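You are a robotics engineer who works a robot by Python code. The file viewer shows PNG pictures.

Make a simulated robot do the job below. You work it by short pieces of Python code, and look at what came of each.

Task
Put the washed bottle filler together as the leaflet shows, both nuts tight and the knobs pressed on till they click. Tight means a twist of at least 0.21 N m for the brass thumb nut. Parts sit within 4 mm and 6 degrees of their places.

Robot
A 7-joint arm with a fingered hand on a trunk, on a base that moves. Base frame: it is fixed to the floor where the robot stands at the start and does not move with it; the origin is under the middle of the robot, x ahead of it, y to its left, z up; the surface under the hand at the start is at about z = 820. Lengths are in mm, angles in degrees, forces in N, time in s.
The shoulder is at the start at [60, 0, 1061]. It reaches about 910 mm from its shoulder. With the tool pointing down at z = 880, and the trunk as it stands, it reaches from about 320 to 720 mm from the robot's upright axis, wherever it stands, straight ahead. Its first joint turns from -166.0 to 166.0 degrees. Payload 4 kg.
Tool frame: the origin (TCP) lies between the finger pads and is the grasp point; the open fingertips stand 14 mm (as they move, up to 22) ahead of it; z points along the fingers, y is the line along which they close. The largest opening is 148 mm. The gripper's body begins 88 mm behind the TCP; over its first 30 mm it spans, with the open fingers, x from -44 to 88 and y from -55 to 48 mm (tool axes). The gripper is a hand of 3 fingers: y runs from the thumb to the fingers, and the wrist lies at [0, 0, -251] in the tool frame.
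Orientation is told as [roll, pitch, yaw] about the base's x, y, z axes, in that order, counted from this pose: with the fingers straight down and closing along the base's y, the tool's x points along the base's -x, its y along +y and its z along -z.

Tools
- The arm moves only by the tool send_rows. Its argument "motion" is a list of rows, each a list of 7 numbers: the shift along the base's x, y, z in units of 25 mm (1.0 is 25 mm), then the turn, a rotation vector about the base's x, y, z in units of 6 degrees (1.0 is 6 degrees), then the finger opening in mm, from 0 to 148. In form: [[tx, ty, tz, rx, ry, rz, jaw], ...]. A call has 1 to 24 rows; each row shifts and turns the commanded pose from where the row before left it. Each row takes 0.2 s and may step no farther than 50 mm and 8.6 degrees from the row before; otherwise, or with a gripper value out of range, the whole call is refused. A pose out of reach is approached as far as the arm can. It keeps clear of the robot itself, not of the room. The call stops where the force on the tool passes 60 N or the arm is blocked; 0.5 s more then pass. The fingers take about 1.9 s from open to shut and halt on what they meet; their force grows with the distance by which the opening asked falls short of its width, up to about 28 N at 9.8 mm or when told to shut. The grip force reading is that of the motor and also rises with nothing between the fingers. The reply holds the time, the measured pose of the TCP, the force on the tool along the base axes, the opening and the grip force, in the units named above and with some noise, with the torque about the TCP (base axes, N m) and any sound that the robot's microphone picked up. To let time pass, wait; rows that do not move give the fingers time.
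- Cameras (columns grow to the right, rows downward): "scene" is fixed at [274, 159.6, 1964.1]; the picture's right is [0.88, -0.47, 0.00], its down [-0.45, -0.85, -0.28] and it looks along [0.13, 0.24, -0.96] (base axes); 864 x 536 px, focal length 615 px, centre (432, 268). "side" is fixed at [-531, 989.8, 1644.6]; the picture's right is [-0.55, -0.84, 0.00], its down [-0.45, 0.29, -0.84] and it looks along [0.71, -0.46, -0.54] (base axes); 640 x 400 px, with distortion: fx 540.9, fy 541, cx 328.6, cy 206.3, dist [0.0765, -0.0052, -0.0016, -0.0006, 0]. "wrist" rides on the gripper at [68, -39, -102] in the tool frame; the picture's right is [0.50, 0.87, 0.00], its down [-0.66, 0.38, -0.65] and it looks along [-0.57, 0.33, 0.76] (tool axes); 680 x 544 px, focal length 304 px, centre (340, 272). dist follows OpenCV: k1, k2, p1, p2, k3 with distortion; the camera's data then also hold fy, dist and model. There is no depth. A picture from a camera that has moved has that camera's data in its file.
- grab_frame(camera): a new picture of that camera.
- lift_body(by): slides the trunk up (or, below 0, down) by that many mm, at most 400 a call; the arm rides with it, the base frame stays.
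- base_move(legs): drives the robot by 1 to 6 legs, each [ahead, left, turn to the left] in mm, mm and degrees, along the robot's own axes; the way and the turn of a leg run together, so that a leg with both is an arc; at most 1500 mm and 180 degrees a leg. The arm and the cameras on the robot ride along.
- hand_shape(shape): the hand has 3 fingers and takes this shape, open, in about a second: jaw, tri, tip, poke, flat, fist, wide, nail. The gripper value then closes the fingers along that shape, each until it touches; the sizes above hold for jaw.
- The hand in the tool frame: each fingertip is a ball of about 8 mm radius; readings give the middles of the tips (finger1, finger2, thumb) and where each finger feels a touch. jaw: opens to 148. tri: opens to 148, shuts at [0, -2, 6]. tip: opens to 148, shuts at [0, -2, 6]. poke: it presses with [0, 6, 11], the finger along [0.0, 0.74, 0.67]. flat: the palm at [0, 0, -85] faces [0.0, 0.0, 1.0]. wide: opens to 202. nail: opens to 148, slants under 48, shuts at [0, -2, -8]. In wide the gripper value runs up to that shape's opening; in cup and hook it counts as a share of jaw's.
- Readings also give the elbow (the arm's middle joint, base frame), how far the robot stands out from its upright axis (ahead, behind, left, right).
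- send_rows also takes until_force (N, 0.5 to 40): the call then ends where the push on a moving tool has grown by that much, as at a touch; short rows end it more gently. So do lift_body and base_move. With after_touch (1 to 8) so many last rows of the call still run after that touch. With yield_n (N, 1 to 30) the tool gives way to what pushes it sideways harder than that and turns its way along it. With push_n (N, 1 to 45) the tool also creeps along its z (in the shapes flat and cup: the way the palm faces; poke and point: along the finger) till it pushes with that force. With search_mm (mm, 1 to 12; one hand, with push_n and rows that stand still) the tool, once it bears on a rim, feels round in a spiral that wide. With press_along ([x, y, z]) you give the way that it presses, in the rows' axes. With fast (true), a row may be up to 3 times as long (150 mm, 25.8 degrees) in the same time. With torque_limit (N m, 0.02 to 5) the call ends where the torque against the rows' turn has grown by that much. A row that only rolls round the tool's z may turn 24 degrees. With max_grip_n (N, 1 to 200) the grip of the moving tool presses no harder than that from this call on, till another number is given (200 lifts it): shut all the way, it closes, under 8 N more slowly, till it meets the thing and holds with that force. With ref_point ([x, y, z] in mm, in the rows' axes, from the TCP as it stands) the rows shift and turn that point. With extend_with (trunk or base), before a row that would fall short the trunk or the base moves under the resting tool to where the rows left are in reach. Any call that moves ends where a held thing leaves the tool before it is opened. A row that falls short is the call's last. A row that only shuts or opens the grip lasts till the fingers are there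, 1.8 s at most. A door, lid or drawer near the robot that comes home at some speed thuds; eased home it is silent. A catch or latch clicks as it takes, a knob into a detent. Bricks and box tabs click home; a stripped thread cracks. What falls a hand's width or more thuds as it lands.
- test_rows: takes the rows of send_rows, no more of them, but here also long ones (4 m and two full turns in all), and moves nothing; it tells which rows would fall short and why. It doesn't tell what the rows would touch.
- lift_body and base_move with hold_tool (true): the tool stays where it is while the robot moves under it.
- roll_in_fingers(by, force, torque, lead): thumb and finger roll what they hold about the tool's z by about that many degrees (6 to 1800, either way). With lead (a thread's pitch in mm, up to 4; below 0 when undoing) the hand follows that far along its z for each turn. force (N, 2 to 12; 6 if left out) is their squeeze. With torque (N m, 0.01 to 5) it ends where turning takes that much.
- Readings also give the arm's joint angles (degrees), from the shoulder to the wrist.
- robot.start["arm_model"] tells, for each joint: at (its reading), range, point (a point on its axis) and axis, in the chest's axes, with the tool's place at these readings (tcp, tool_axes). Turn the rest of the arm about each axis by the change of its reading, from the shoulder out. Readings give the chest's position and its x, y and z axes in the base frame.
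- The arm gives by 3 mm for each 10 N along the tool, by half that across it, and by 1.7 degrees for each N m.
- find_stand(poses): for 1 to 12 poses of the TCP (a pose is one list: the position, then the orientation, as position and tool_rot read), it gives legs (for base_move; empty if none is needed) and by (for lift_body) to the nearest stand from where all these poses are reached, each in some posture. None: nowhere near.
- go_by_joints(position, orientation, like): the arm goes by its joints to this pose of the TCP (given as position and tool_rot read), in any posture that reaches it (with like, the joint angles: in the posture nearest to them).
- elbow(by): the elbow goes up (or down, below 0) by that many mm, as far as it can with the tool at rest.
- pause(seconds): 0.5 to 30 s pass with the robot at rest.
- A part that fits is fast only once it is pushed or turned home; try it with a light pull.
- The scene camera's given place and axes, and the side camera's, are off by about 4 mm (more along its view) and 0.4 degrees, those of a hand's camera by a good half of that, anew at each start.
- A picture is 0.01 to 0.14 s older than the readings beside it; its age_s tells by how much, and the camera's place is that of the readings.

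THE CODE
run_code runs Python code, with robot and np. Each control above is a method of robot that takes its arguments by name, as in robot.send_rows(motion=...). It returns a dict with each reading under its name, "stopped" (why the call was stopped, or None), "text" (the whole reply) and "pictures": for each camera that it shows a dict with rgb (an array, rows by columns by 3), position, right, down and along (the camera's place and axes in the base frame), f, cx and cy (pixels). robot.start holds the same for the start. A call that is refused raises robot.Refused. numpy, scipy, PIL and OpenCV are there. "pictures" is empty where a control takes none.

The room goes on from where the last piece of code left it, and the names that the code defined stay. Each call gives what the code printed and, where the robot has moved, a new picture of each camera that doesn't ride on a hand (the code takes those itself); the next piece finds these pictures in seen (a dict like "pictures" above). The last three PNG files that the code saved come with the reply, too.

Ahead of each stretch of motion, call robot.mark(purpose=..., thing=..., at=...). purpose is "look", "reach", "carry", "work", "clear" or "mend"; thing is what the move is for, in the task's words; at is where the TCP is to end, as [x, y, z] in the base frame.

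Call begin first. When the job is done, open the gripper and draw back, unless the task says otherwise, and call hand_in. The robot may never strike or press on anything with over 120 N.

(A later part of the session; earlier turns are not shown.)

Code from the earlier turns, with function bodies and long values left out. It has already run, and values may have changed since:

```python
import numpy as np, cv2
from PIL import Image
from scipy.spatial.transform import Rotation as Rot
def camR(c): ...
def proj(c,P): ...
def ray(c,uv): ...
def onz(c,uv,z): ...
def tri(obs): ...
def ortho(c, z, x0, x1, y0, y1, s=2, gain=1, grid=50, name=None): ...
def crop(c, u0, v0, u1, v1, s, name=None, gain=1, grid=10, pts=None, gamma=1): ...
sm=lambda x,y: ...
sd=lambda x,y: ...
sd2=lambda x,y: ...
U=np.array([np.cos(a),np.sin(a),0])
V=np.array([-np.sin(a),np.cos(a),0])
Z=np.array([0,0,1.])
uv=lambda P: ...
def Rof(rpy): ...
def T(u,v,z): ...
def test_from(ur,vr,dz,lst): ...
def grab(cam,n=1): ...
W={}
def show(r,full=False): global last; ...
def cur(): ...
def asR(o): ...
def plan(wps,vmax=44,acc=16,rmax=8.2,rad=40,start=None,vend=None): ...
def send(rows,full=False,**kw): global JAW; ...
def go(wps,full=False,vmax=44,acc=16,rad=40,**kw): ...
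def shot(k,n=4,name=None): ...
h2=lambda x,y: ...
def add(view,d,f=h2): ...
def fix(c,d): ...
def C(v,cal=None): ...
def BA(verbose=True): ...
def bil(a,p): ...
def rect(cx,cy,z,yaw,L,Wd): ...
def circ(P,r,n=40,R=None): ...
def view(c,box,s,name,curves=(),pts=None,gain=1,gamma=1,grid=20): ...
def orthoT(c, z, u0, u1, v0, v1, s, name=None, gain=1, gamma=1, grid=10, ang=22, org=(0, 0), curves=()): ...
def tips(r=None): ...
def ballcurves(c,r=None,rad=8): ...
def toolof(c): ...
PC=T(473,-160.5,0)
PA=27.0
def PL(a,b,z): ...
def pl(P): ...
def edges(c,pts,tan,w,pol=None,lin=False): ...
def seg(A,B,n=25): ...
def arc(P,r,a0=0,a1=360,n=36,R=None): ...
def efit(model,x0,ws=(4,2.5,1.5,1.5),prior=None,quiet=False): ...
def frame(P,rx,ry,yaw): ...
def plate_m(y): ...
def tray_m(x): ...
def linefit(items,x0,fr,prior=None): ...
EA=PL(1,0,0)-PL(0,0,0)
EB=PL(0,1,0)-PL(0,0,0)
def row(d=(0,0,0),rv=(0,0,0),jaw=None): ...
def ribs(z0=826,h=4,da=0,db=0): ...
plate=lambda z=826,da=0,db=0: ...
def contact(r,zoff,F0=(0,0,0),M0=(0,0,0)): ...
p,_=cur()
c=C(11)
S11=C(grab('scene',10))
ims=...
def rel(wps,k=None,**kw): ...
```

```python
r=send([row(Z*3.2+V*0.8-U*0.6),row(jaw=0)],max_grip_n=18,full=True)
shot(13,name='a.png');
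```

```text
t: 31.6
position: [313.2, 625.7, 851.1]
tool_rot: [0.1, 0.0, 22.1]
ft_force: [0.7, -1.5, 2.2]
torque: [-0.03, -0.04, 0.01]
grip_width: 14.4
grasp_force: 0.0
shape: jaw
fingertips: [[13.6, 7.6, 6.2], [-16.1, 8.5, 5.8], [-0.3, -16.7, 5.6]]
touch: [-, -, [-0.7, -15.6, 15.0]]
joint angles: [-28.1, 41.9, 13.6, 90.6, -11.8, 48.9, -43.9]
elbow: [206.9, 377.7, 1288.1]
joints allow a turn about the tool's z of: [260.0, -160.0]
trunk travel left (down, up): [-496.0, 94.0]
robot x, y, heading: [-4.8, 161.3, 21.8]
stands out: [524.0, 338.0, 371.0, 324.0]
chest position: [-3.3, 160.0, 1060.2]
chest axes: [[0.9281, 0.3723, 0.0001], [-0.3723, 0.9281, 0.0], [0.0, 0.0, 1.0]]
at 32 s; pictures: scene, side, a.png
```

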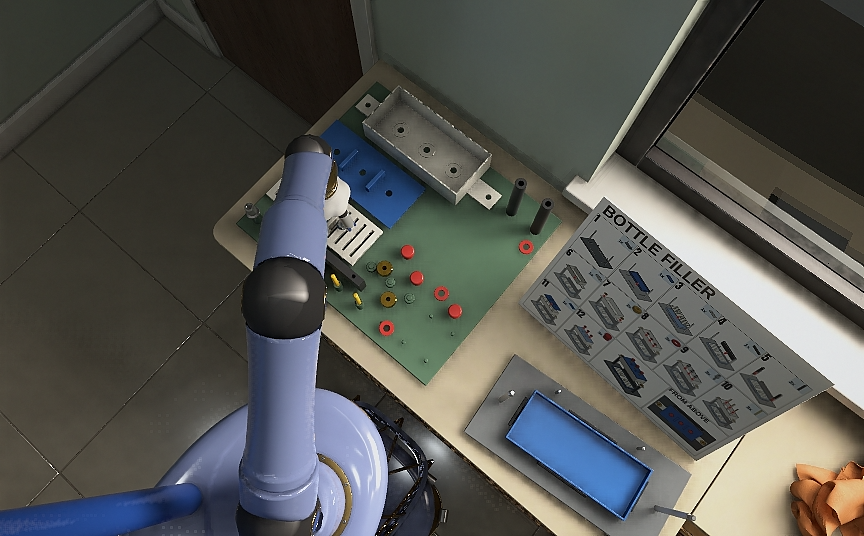

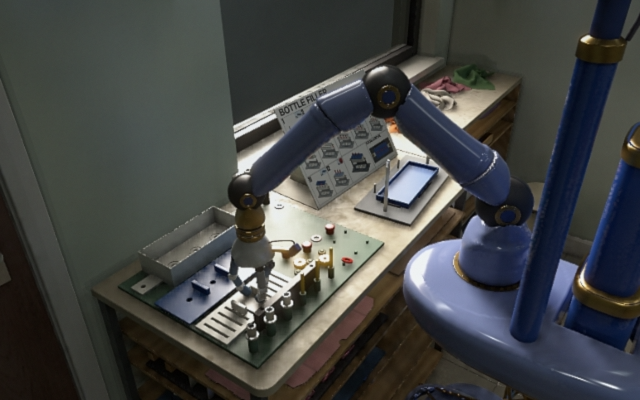

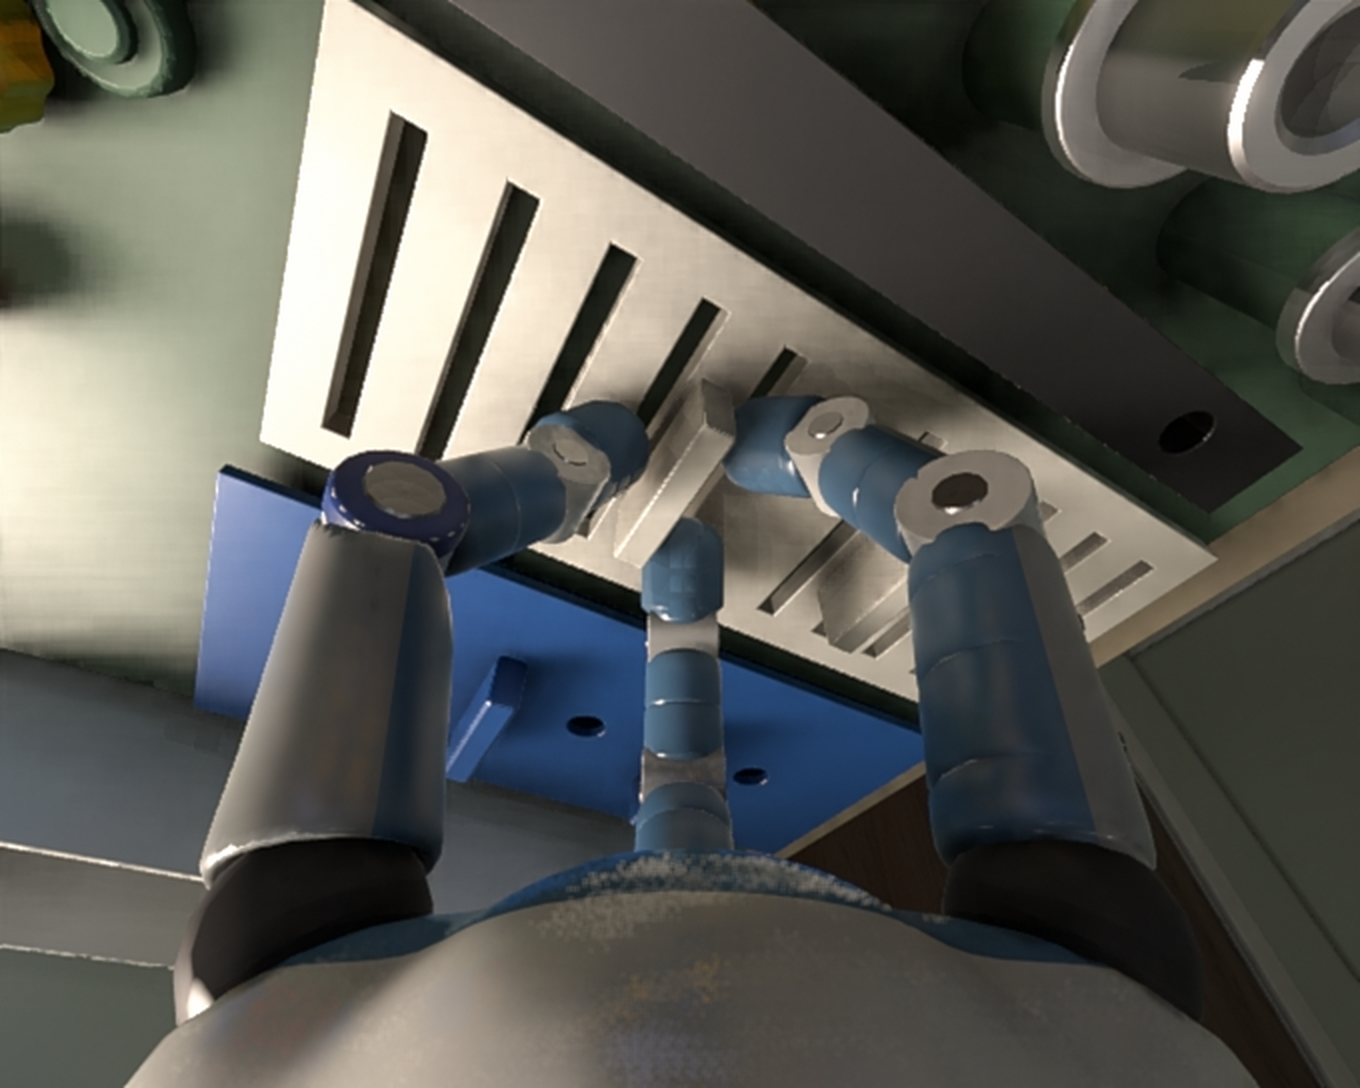

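```python
r=send([row(Z*1.5),row(),row()],full=True)
shot(13,name='a.png');
```

```text
t: 32.7
position: [311.5, 624.8, 853.2]
tool_rot: [0.1, 0.0, 22.1]
ft_force: [0.4, 0.6, -1.3]
mean force: [-0.25, 0.41, -0.82]
torque: [-0.04, 0.0, 0.01]
grip_width: 10.0
grasp_force: 17.9
shape: jaw
fingertips: [[4.1, 5.1, 5.3], [-6.9, 4.6, 4.4], [-0.2, -14.2, 5.3]]
touch: [[1.9, 2.0, 4.6], -, [-0.5, -9.2, 5.0]]
joint angles: [-28.1, 41.6, 13.7, 90.9, -11.8, 48.8, -43.9]
elbow: [207.8, 378.9, 1290.5]
joints allow a turn about the tool's z of: [260.0, -160.0]
trunk travel left (down, up): [-496.0, 94.0]
robot x, y, heading: [-4.8, 161.3, 21.8]
stands out: [523.0, 338.0, 371.0, 324.0]
chest position: [-3.2, 160.3, 1060.1]
chest axes: [[0.9281, 0.3723, -0.0002], [-0.3723, 0.9281, -0.0002], [0.0001, 0.0003, 1.0]]
at 33 s; pictures: scene, side, a.png
```

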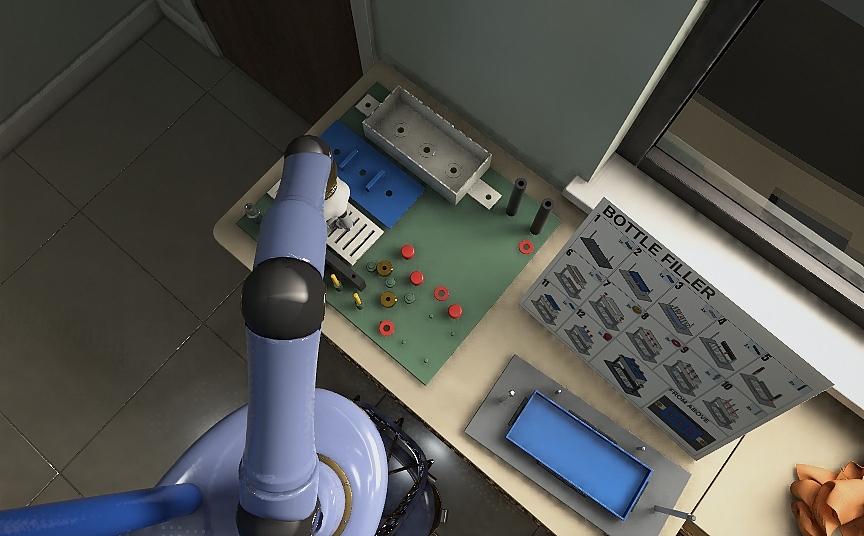

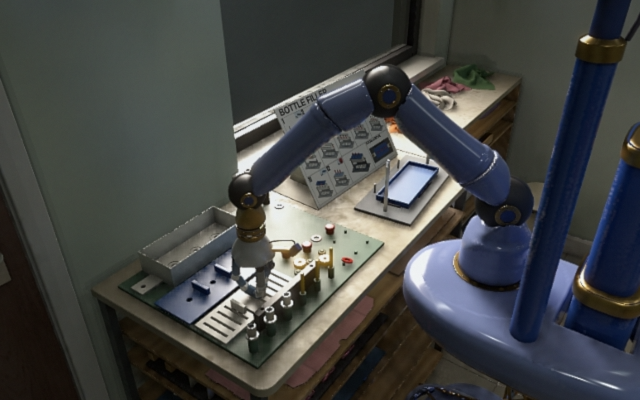

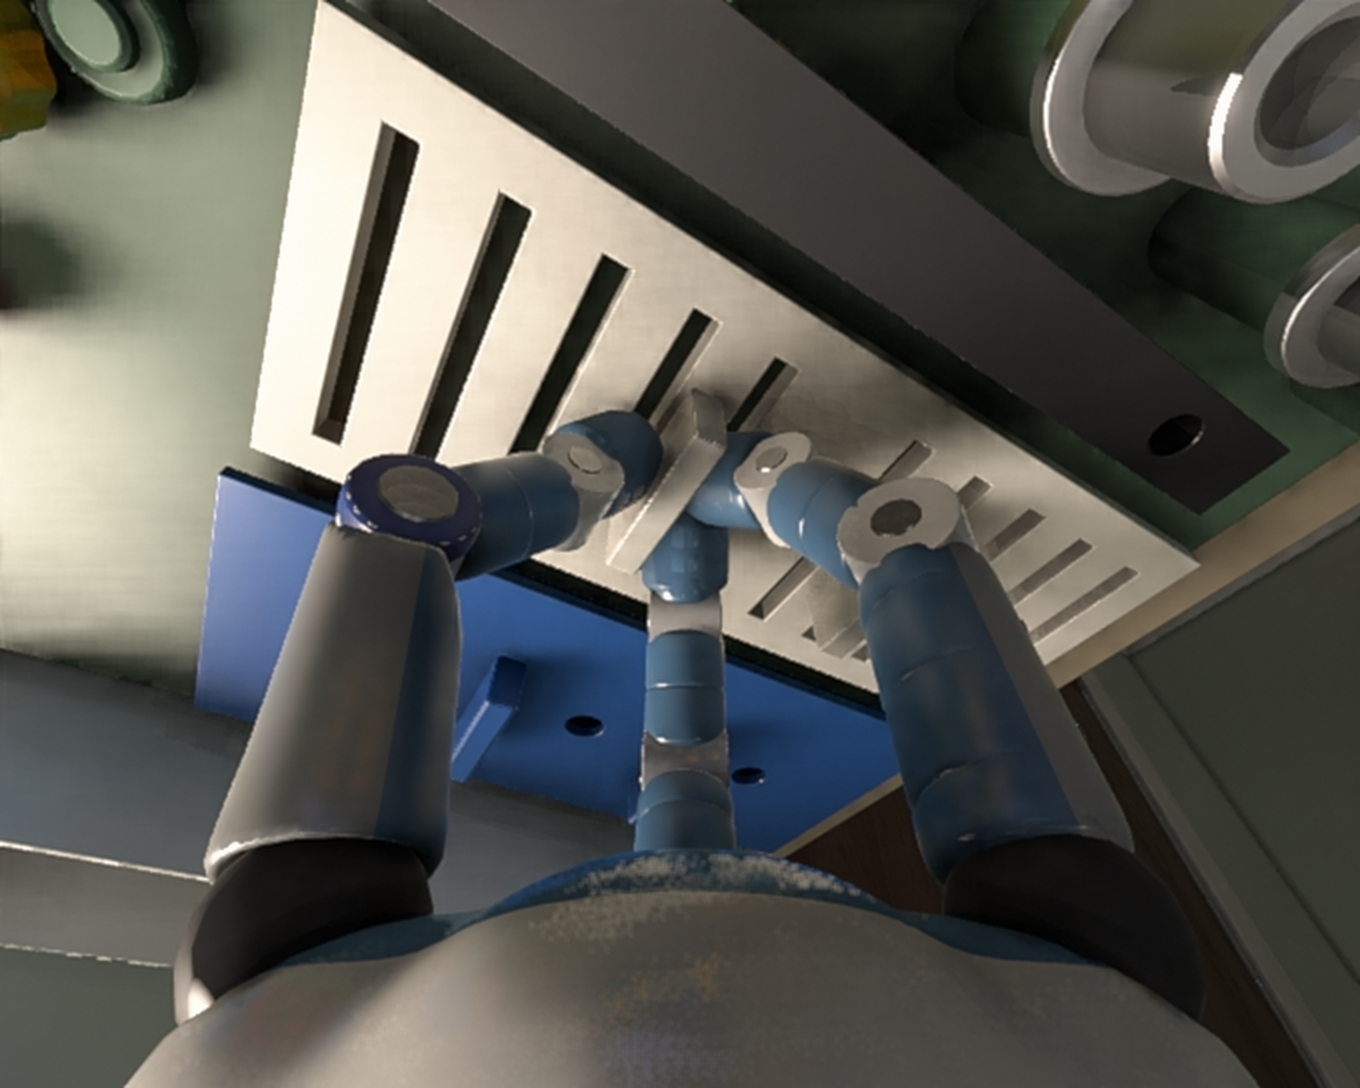

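```python
robot.mark(purpose='carry',thing='grate',at=list(PL(-0.5,-26,858)))
r=send([row(Z*4),row(Z*8),row(Z*10),row(Z*8),row(Z*4)],full=True)
shot(14,name='a.png');
crop(grab('side',6),170,210,350,360,8,'b.png');
```

```text
t: 34.2
position: [312.0, 625.3, 887.0]
tool_rot: [0.1, 0.0, 22.1]
ft_force: [-0.4, -0.7, -0.8]
torque: [-0.03, -0.01, 0.02]
grip_width: 9.0
grasp_force: 17.8
shape: jaw
fingertips: [[4.1, 5.1, 5.3], [-6.9, 4.6, 4.4], [0.2, -13.5, 4.8]]
touch: [[2.3, 2.4, 4.0], -, [0.2, -9.5, 5.0]]
joint angles: [-27.6, 38.6, 14.5, 89.5, -11.0, 53.3, -44.5]
elbow: [198.9, 368.6, 1299.1]
joints allow a turn about the tool's z of: [260.0, -160.0]
trunk travel left (down, up): [-496.0, 94.0]
robot x, y, heading: [-4.8, 161.3, 21.8]
stands out: [524.0, 338.0, 371.0, 324.0]
chest position: [-3.2, 160.3, 1060.2]
chest axes: [[0.9281, 0.3723, -0.0002], [-0.3723, 0.9281, -0.0002], [0.0001, 0.0003, 1.0]]
at 34 s; pictures: scene, side, a.png, b.png
```

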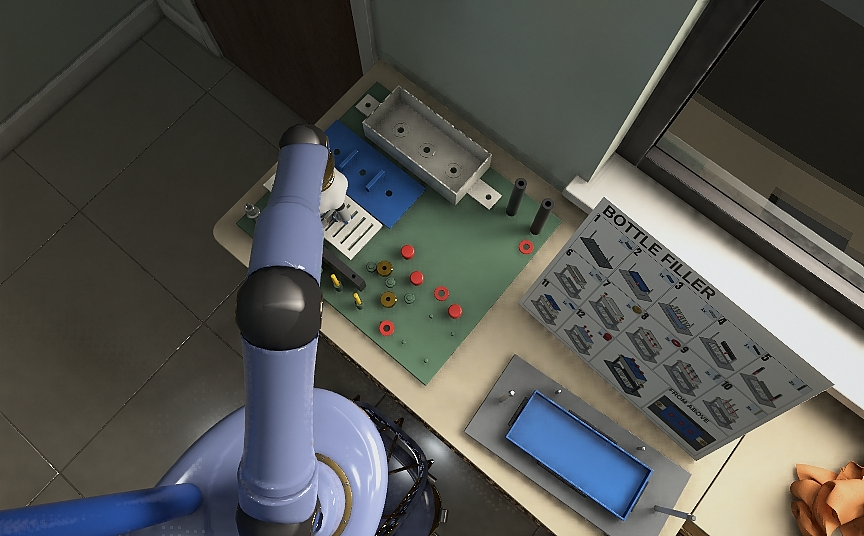

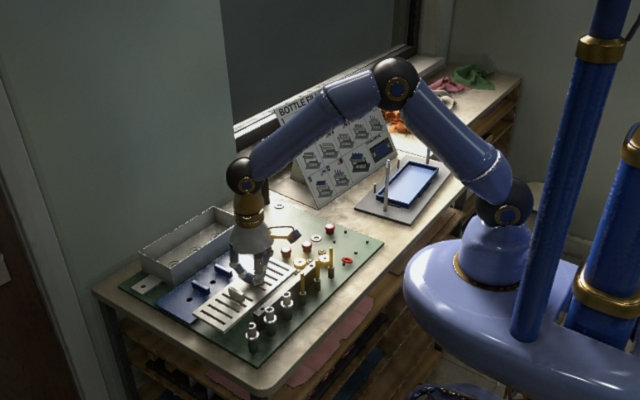

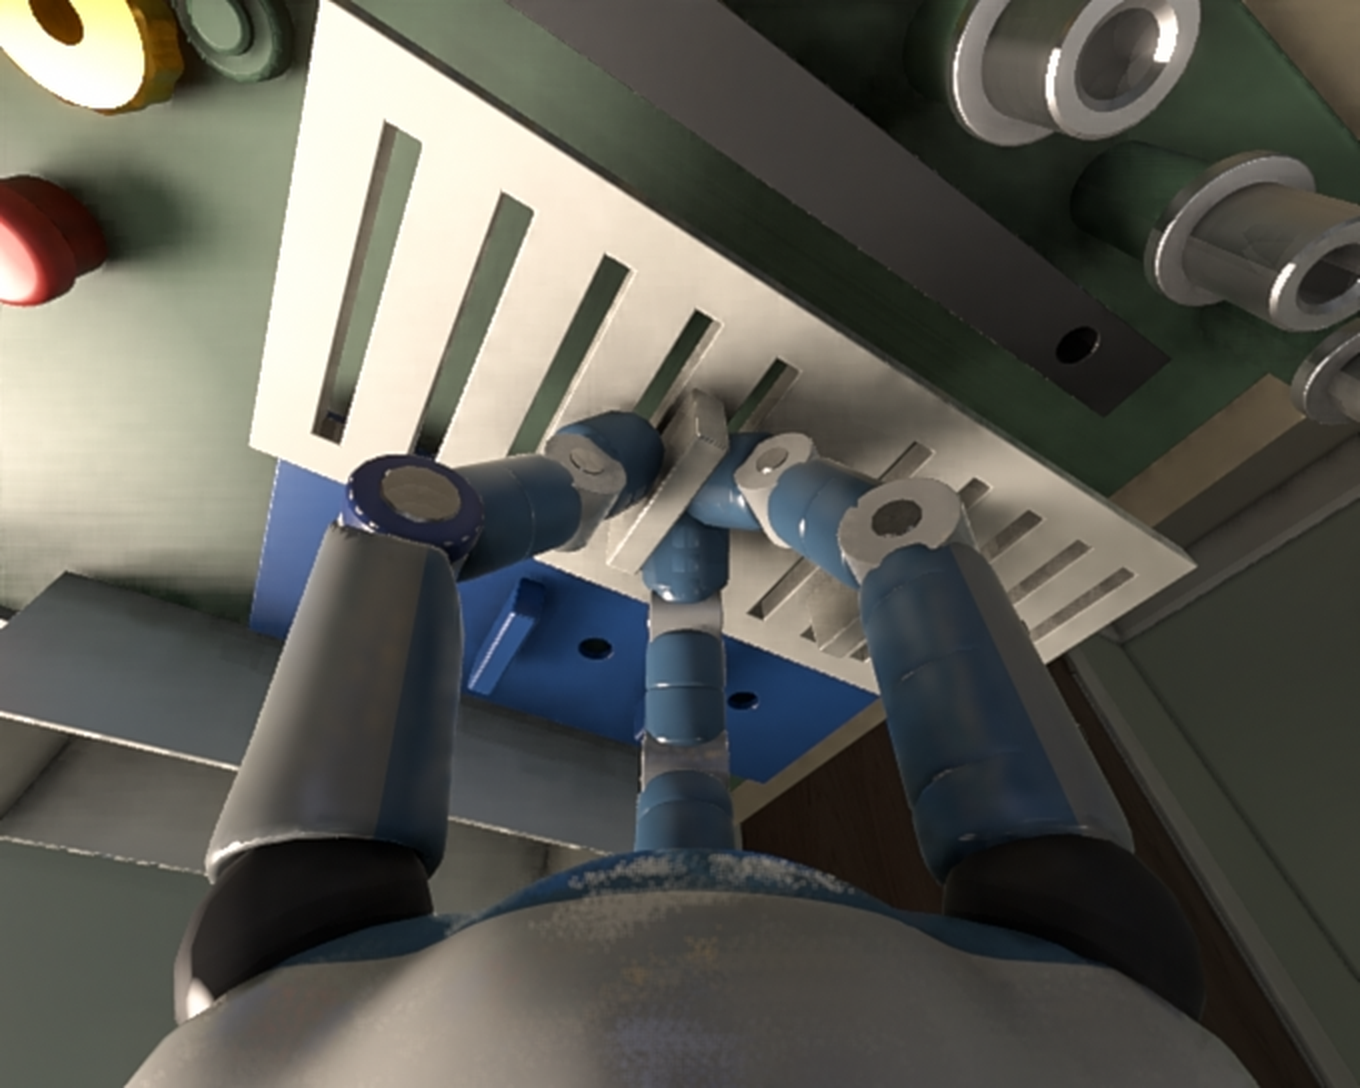

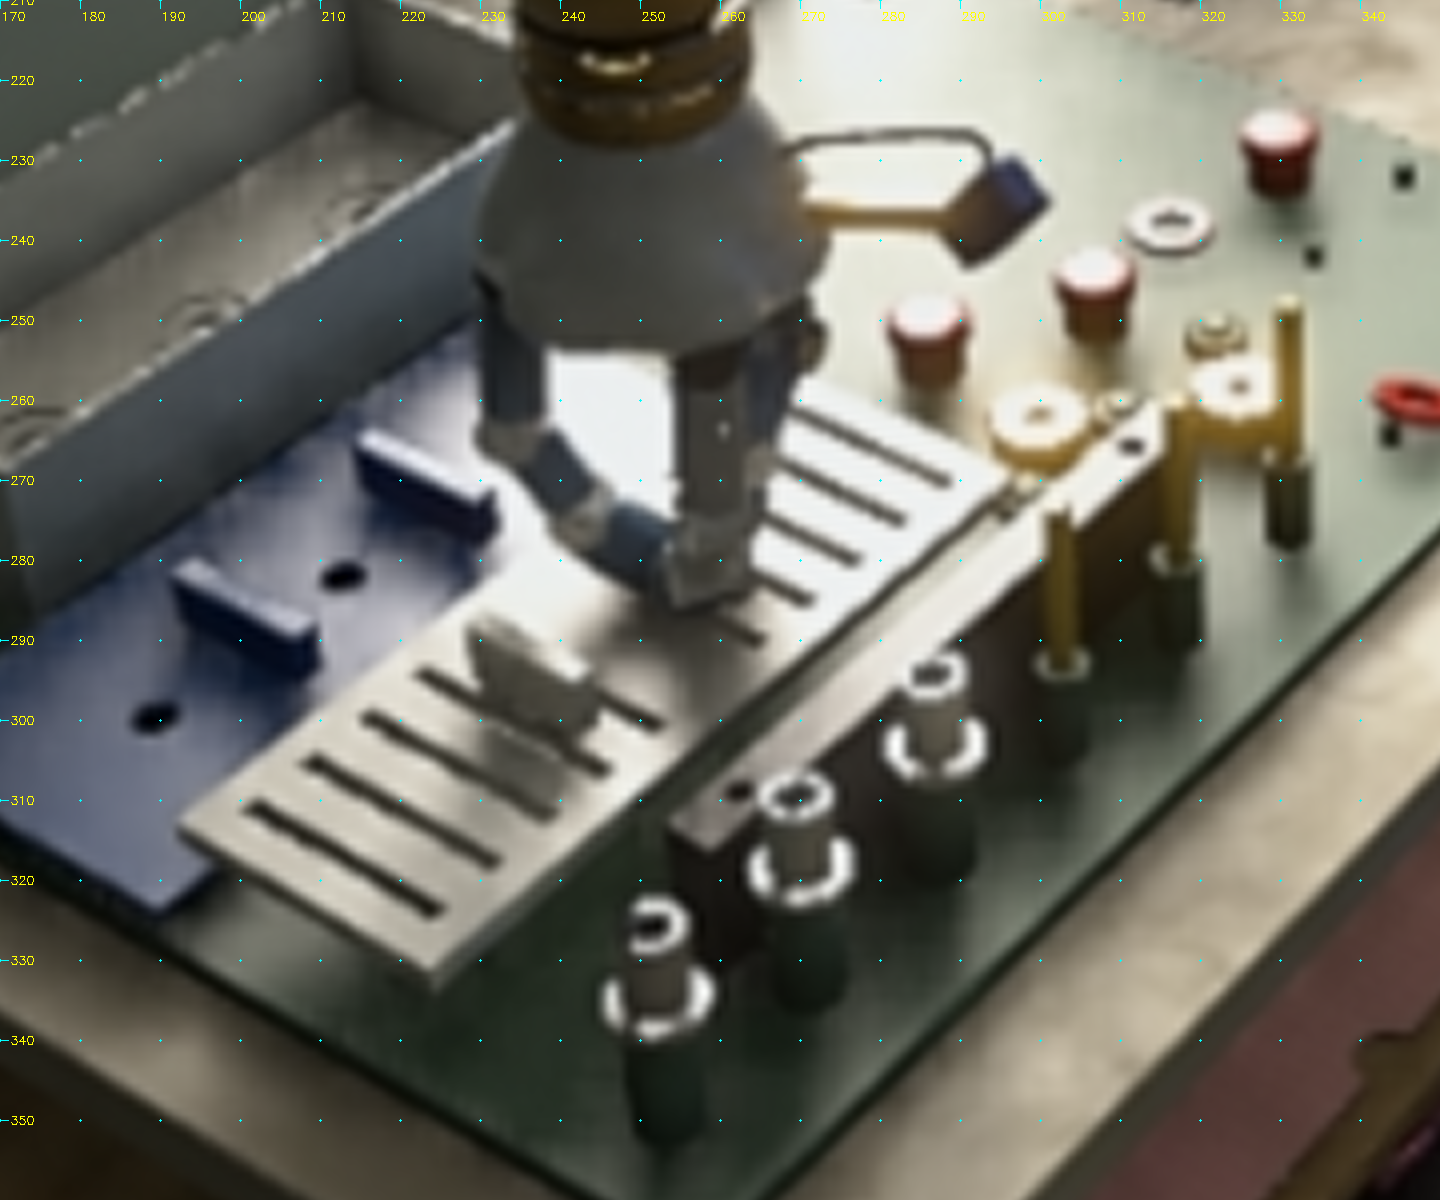

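```python
def fitgrate(c,x0,base,yaw0):
    def m(x):
        f=frame(base(*x[:3]),x[3],x[4],yaw0+x[5])
        L=[(c,seg(f(-45,-110),f(-45,110),50)),(c,seg(f(-43,-115),f(43,-115),30)),(c,seg(f(-43,115),f(0,115),15)),(c,seg(f(45,-113),f(45,-92),10)),(c,seg(f(45,-8),f(45,30),12))]
        return L
    x=efit(m,x0,ws=(4,2.5,1.5,1.5)); return x,m
c=C(14); tcp,Rt=toolof(W[14]); print(uv(tcp))
x=linefit([(c,(-45,-100),(-45,100),[h2(322,0),h2(1196,567)]),(c,(-45,-115),(45,-115),[h2(321,0),h2(249,444)]),(c,(45,-115),(45,0),[h2(249,444),h2(880,696)]),(c,(-45,115),(45,115),[h2(1196,567),h2(1046,664)])],[522,490,868,0,0,0],lambda x:frame(T(*x[:3]),x[3],x[4],22+x[5]))
x,m=fitgrate(c,x,T,22)
view(c,(100,0,620,380),3,'a.png',curves=[q[1][0] for q in m(x)])
def pose(P,rx,ry,yaw): return np.array(P),Rot.from_euler('z',yaw,degrees=True).as_matrix()@Rot.from_euler('xy',[rx,ry],degrees=True).as_matrix()
def inhand(k,P,R):
    tcp,Rt=toolof(W[k]); return Rt.T@(P-tcp),Rt.T@R
def tool_for(H,P,R):
    Rt=R@H[1].T; return P-Rt@H[0],Rt
HG=inhand(14,*pose(T(*x[:3]),x[3],x[4],22+x[5])); print(HG[0])
```

```text
[522.6 462.  887.6]
linefit [ 5.2561e+02  4.8769e+02  8.6684e+02 -2.5000e-01 -1.1000e-01 -9.7000e-01] [ 0.2  0.  -0.2  0.4 -0.1 -0.4 -0.  -0.2]
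fit [ 5.2501e+02  4.8834e+02  8.6758e+02 -8.4000e-01  1.4000e-01 -1.1500e+00] inl 110/117 med 0.08
[-2.46581878 26.30212429 20.05519374]
at 34 s; pictures: a.png
```

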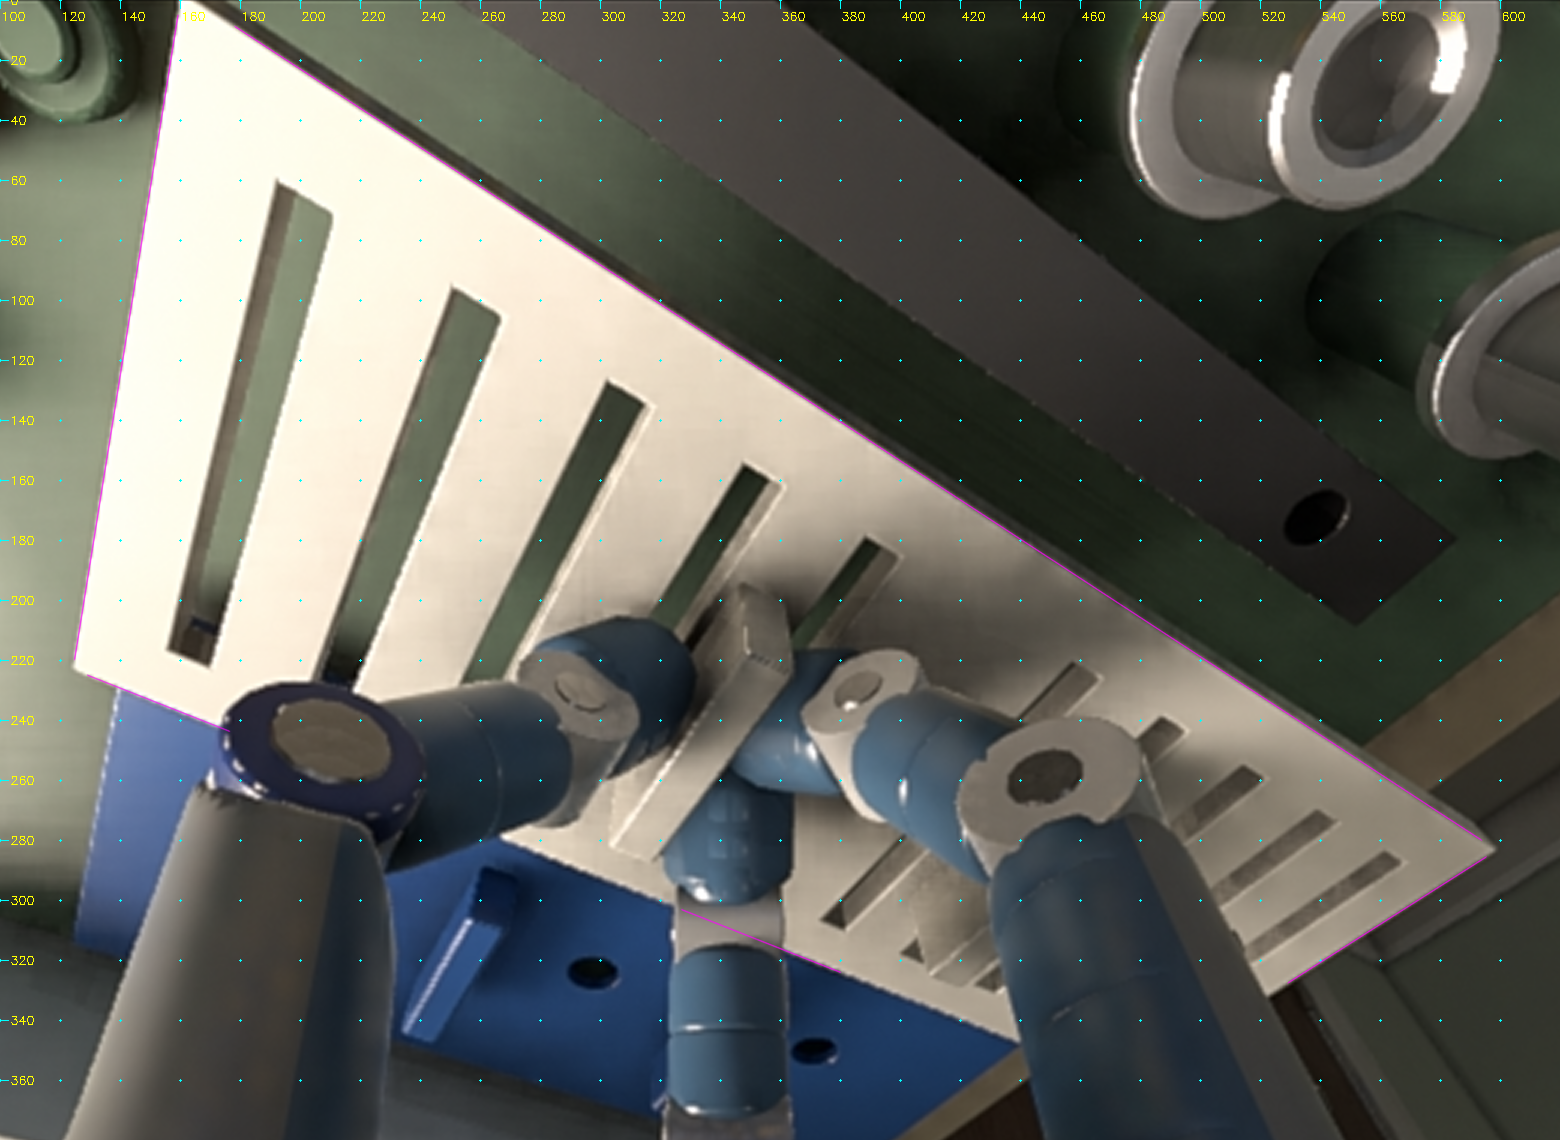

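```python
p,R=tool_for(HG,*pose(PL(-0.5,-1.2,858),0,0,27.1))
p0,_=cur()
rel([(T(522.6,440,1045),None),(np.r_[p[:2],1045],R),(p,R)],14,vmax=40,acc=12,rad=[80,45])
shot(15,name='a.png');
```

```text
t 39.4 stop None pos [510.8, 7.2, 905.6] uv [ 476.3 -184.7  905.6] rot [1.0, 0.2, 28.2] F [-0.1, -0.6, -1.4] M [-0.02, -0.03, -0.02] w 9.1 g 18.3
    {'touch': [None, None, [0.2, -8.6, 5.1]], "joints allow a turn about the tool's z of": [360.0, -80.0]}
t 40.1 stop None pos [511.6, 6.5, 876.4] uv [ 476.8 -185.6  876.4] rot [1.0, 0.3, 28.2] F [-0.8, 0.4, -1.5] M [-0.06, -0.01, 0.01] w 9.1 g 18.4
    {'touch': [None, None, [0.1, -7.8, 5.2]], "joints allow a turn about the tool's z of": [360.0, -80.0]}
at 40 s; pictures: scene, side, a.png
```

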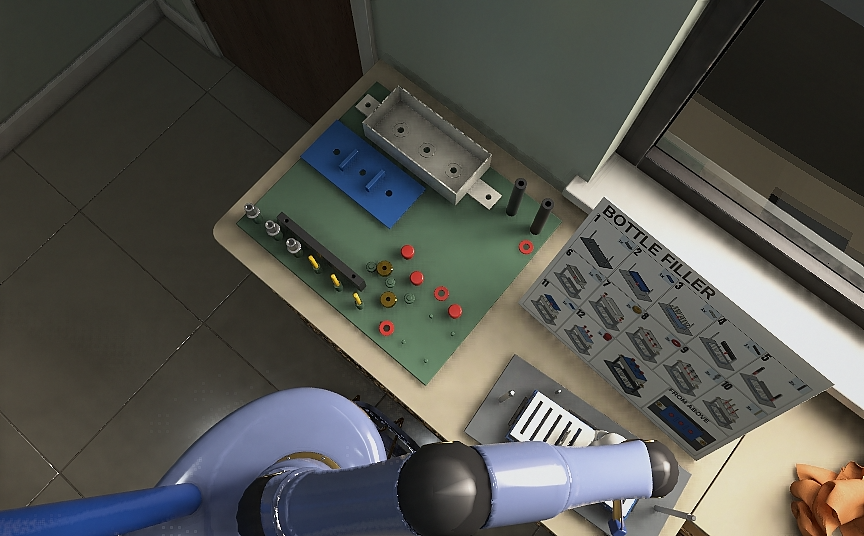

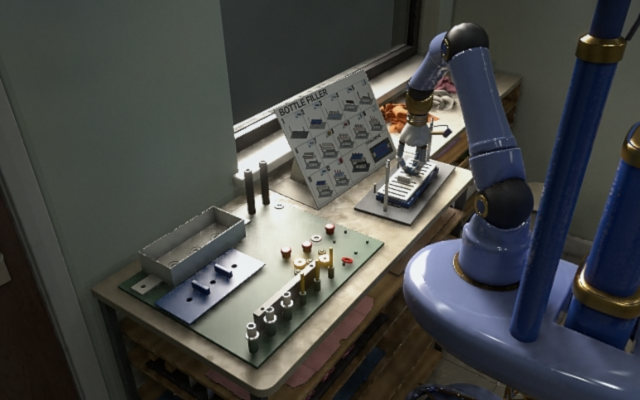

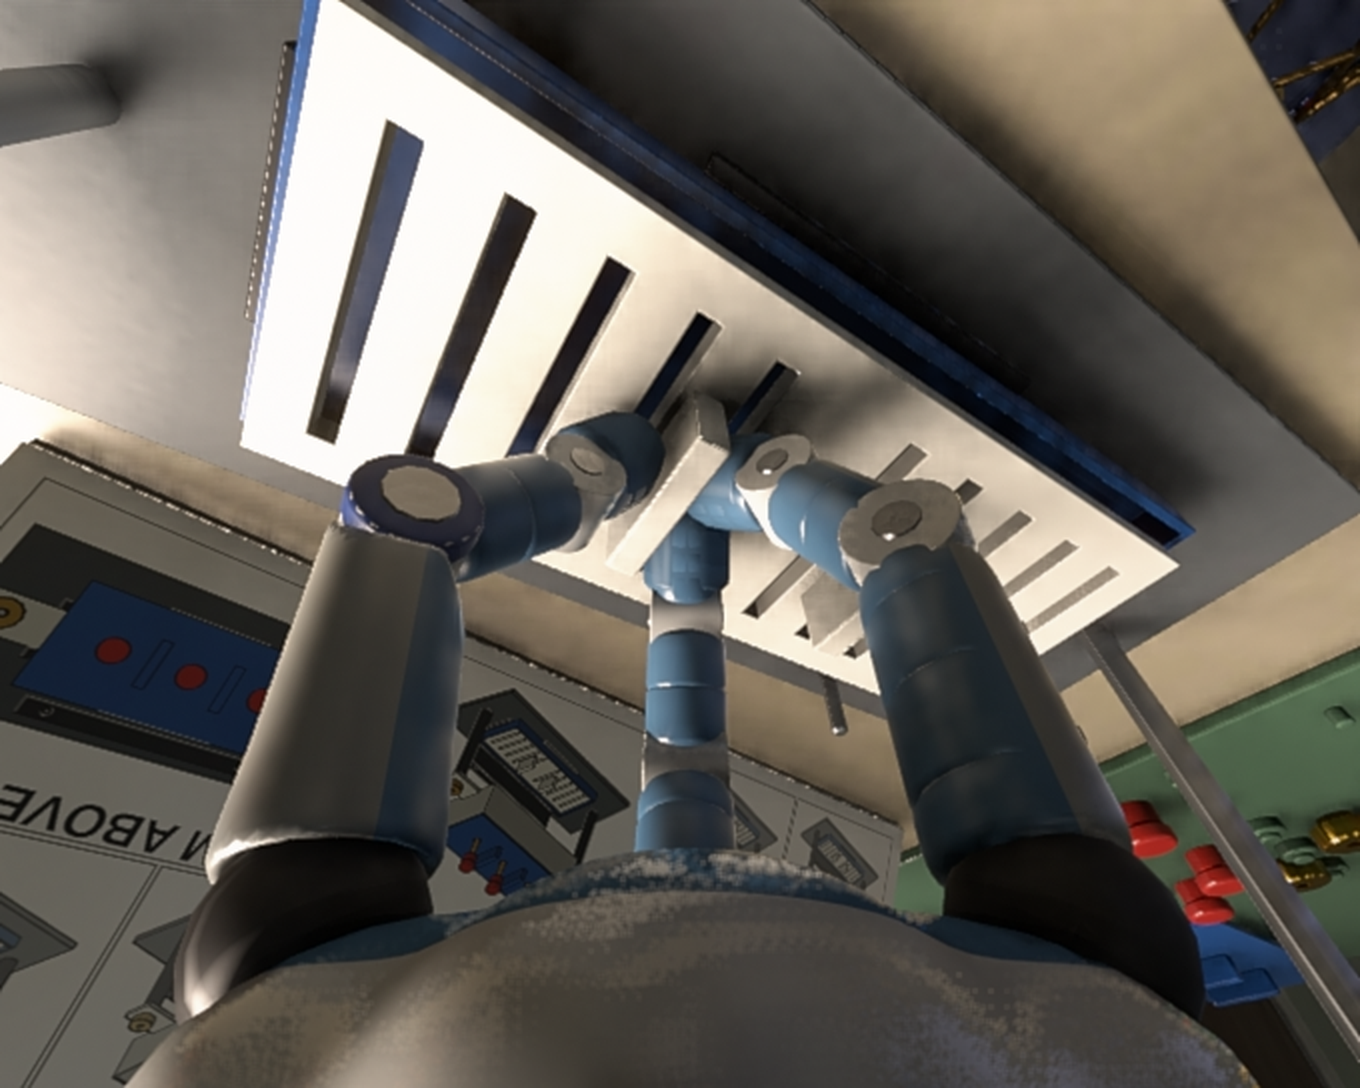

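```python
c=C(15); tcp,Rt=toolof(W[15]); print(pl(tcp))
x=linefit([(c,(-45,-100),(-45,100),[h2(325,0),h2(1179,567)]),(c,(-45,-115),(45,-115),[h2(323,0),h2(241,446)]),(c,(45,-115),(45,0),[h2(241,446),h2(880,694)]),(c,(-45,115),(45,115),[h2(1179,567),h2(1038,656)])],[0,0,858,0,0,0],lambda x:frame(PL(*x[:3]),x[3],x[4],PA+x[5]))
x,m=fitgrate(c,x,PL,PA)
y=linefit([(c,(-50,-100),(-50,100),[h2(400,0),h2(1195,532)]),(c,(-45,-120),(45,-120),[h2(305,0),h2(241,415)]),(c,(-45,120),(45,120),[h2(1195,532),h2(1170,549)])],[0,0,843,0],lambda x:frame(PL(*x[:3]),0,0,PA+x[3]))
trc=[rect(*PL(y[0],y[1],0)[:2],y[2],PA+y[3],240,100),rect(*PL(y[0],y[1],0)[:2],y[2],PA+y[3],234,94)]
view(c,(100,0,640,380),3,'a.png',curves=[q[1][0] for q in m(x)]+trc+[circ(PL(69,85,857),2.5),circ(PL(0,-160,826),4),circ(PL(0,160,826),4)],gamma=0.6)
```

```text
[-8.5000e-01 -2.5740e+01  8.7583e+02]
linefit [ 2.7400e+00  9.0000e-01  8.5492e+02 -1.2700e+00  4.2000e-01 -8.2000e-01] [ 0.4 -0.2 -0.5  1.  -0.2 -0.7 -0.2 -0.2]
fit [ 1.9300e+00  7.8000e-01  8.5543e+02 -1.3200e+00 -1.0000e-02 -9.0000e-01] inl 108/117 med 0.08
linefit [ 1.8000e+00 -5.7000e-01  8.4459e+02  4.0000e-01] [ 0.4 -0.7 -0.9  1.4  0.  -0. ]
at 40 s; pictures: a.png
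```

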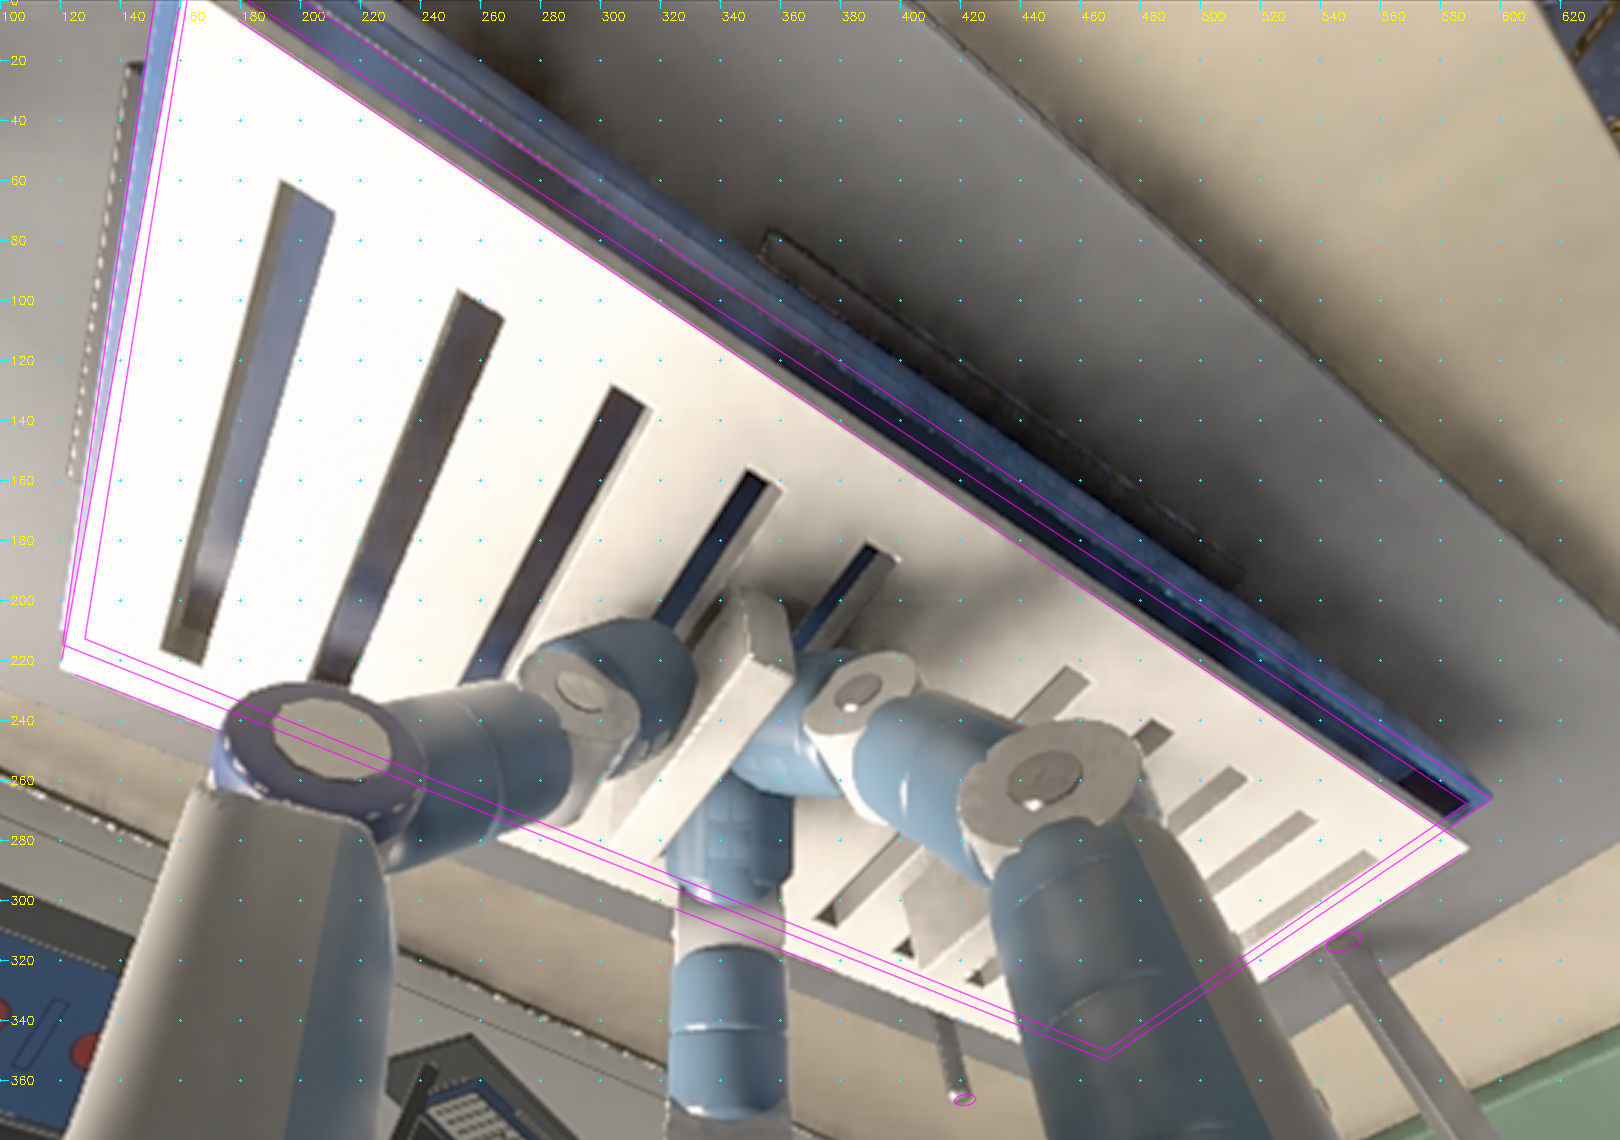

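```python
ref=PL(*x[:3])-tcp
r=send([row(-EB*1.35-EA*0.1,EA*1.2+Z*1.1),row(-Z*5),row(-Z*4),row(-Z*3)]+[row(-Z*2)]*6,until_force=3,ref_point=[float(a) for a in ref],full=True)
shot(16,name='a.png');
```

```text
t: 42.3
position: [510.5, 2.7, 859.0]
tool_rot: [2.1, 0.1, 29.0]
ft_force: [0.1, -0.4, -1.3]
torque: [0.0, 0.0, 0.01]
grip_width: 9.1
grasp_force: 18.1
shape: jaw
fingertips: [[3.0, 4.9, 5.0], [-6.9, 4.6, 4.4], [0.2, -13.5, 4.8]]
touch: [-, -, [-0.6, -8.3, 4.7]]
joint angles: [38.7, 38.5, -7.1, 94.6, 7.5, 49.2, -146.5]
elbow: [277.4, 110.4, 1302.2]
joints allow a turn about the tool's z of: [360.0, -70.0]
trunk travel left (down, up): [-496.0, 94.0]
robot x, y, heading: [-4.8, 161.3, 21.8]
stands out: [477.0, 338.0, 341.0, 410.0]
chest position: [-3.1, 160.0, 1060.5]
chest axes: [[0.9281, 0.3723, -0.0001], [-0.3723, 0.9281, 0.0001], [0.0002, 0.0, 1.0]]
stopped in row 8: the force on the tool changed by as much as was asked; the commanded pose now lies on the row's line, as far along as the tool got
at 42 s; pictures: scene, side, a.png
```

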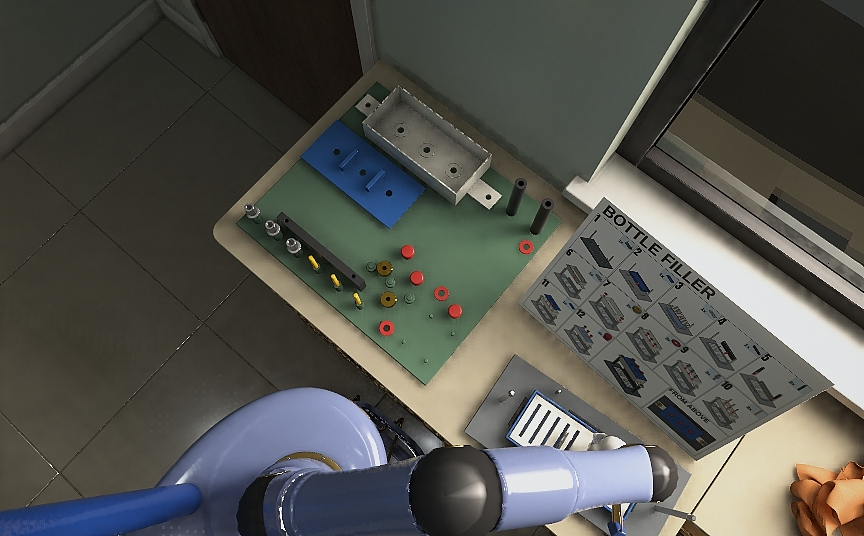

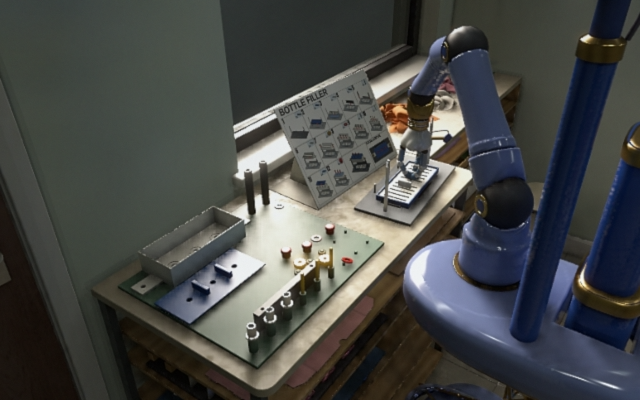

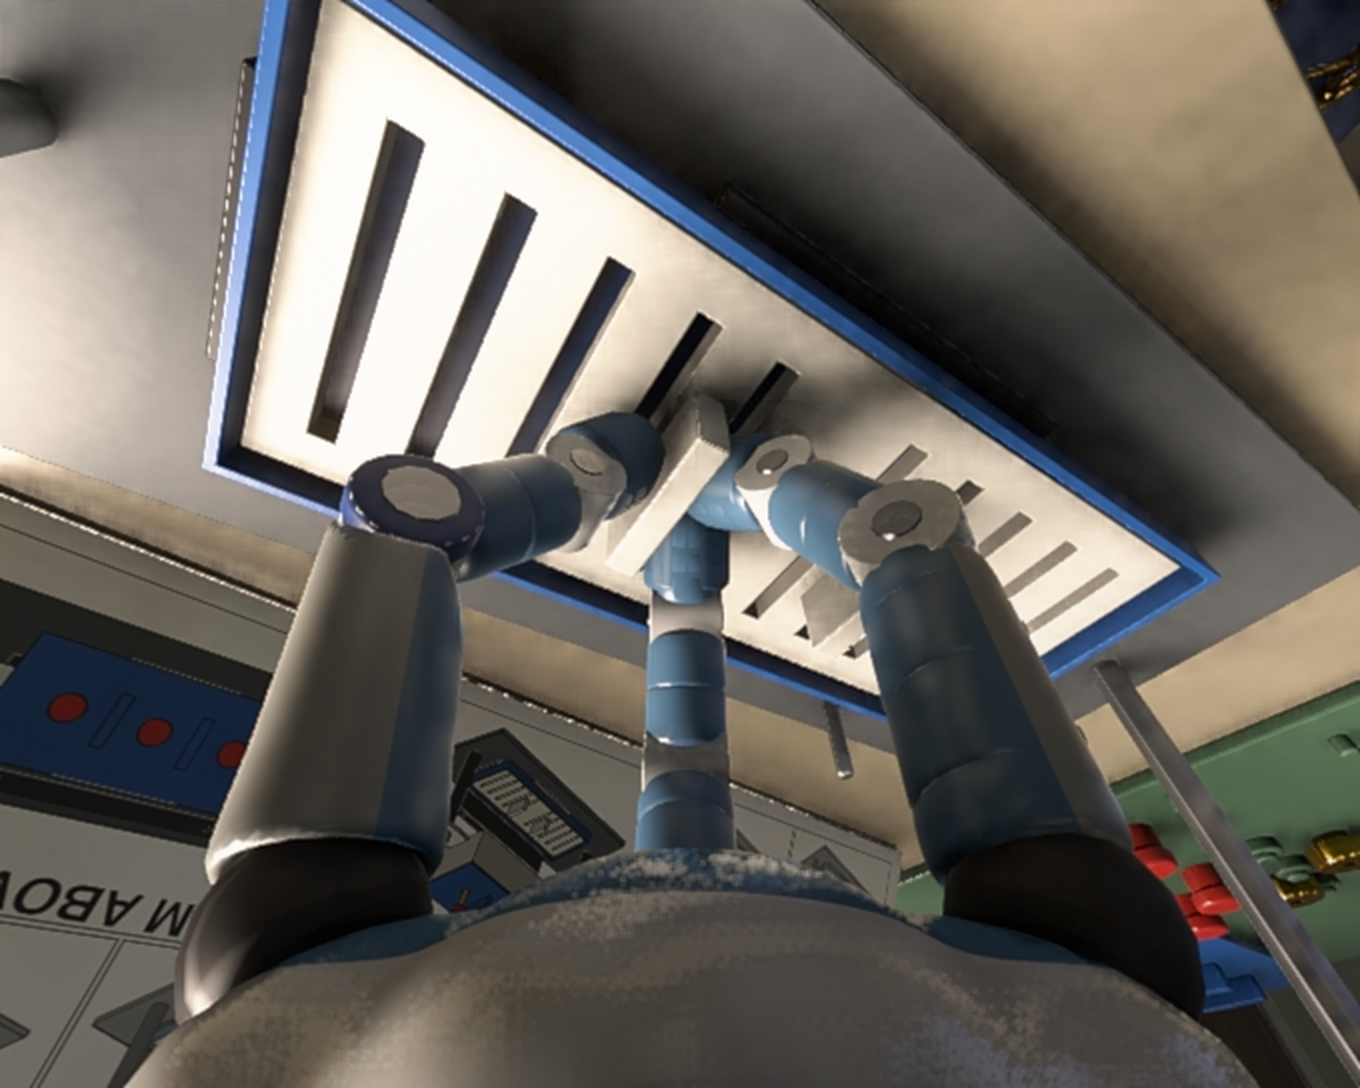

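```python
def go(wps,full=False,vmax=46,acc=16,rad=40,**kw):
    rows=plan(wps,vmax=vmax,acc=acc,rad=rad)
    while len(rows)>24 and (vmax<49 or acc<24):
        vmax=min(49,vmax+2); acc+=2; rows=plan(wps,vmax=vmax,acc=acc,rad=rad)
    t=robot.test_rows(motion=rows[:24])['text']
    if not t.startswith('every row'): print('NOT SENT:',t); return None
    return send(rows,full,**kw)
p,_=cur()
robot.mark(purpose='clear',thing='grate',at=list(p+Z*40))
send([row(jaw=34)])
robot.mark(purpose='reach',thing='back bar',at=list(T(462.5,442,864)))
go([(p+Z*35,None,38),(p+Z*180+EB*20,15,50),(T(462.5,442,1020),-68,50),(T(462.5,442,935),-68,50)],rad=[15,60,60])
shot(17,name='a.png');
```

```text
t 43.8 stop None pos [510.5, 2.6, 858.9] uv [ 474.3 -188.8  858.9] rot [2.1, 0.1, 29.0] F [-0.9, -0.4, 0.6] M [-0.03, -0.01, 0.01] w 38.0 g 0.0
    {'mean force': [-0.13, -0.09, 0.13], "joints allow a turn about the tool's z of": [360.0, -70.0]}
t 48.5 stop None pos [265.8, 583.1, 934.4] uv [464.9 441.1 934.4] rot [0.1, 0.0, -67.5] F [0.7, 0.1, 0.0] M [0.0, 0.0, 0.03] w 50.5 g 0.0
    {"joints allow a turn about the tool's z of": [180.0, -260.0]}
at 48 s; pictures: scene, side, a.png
```

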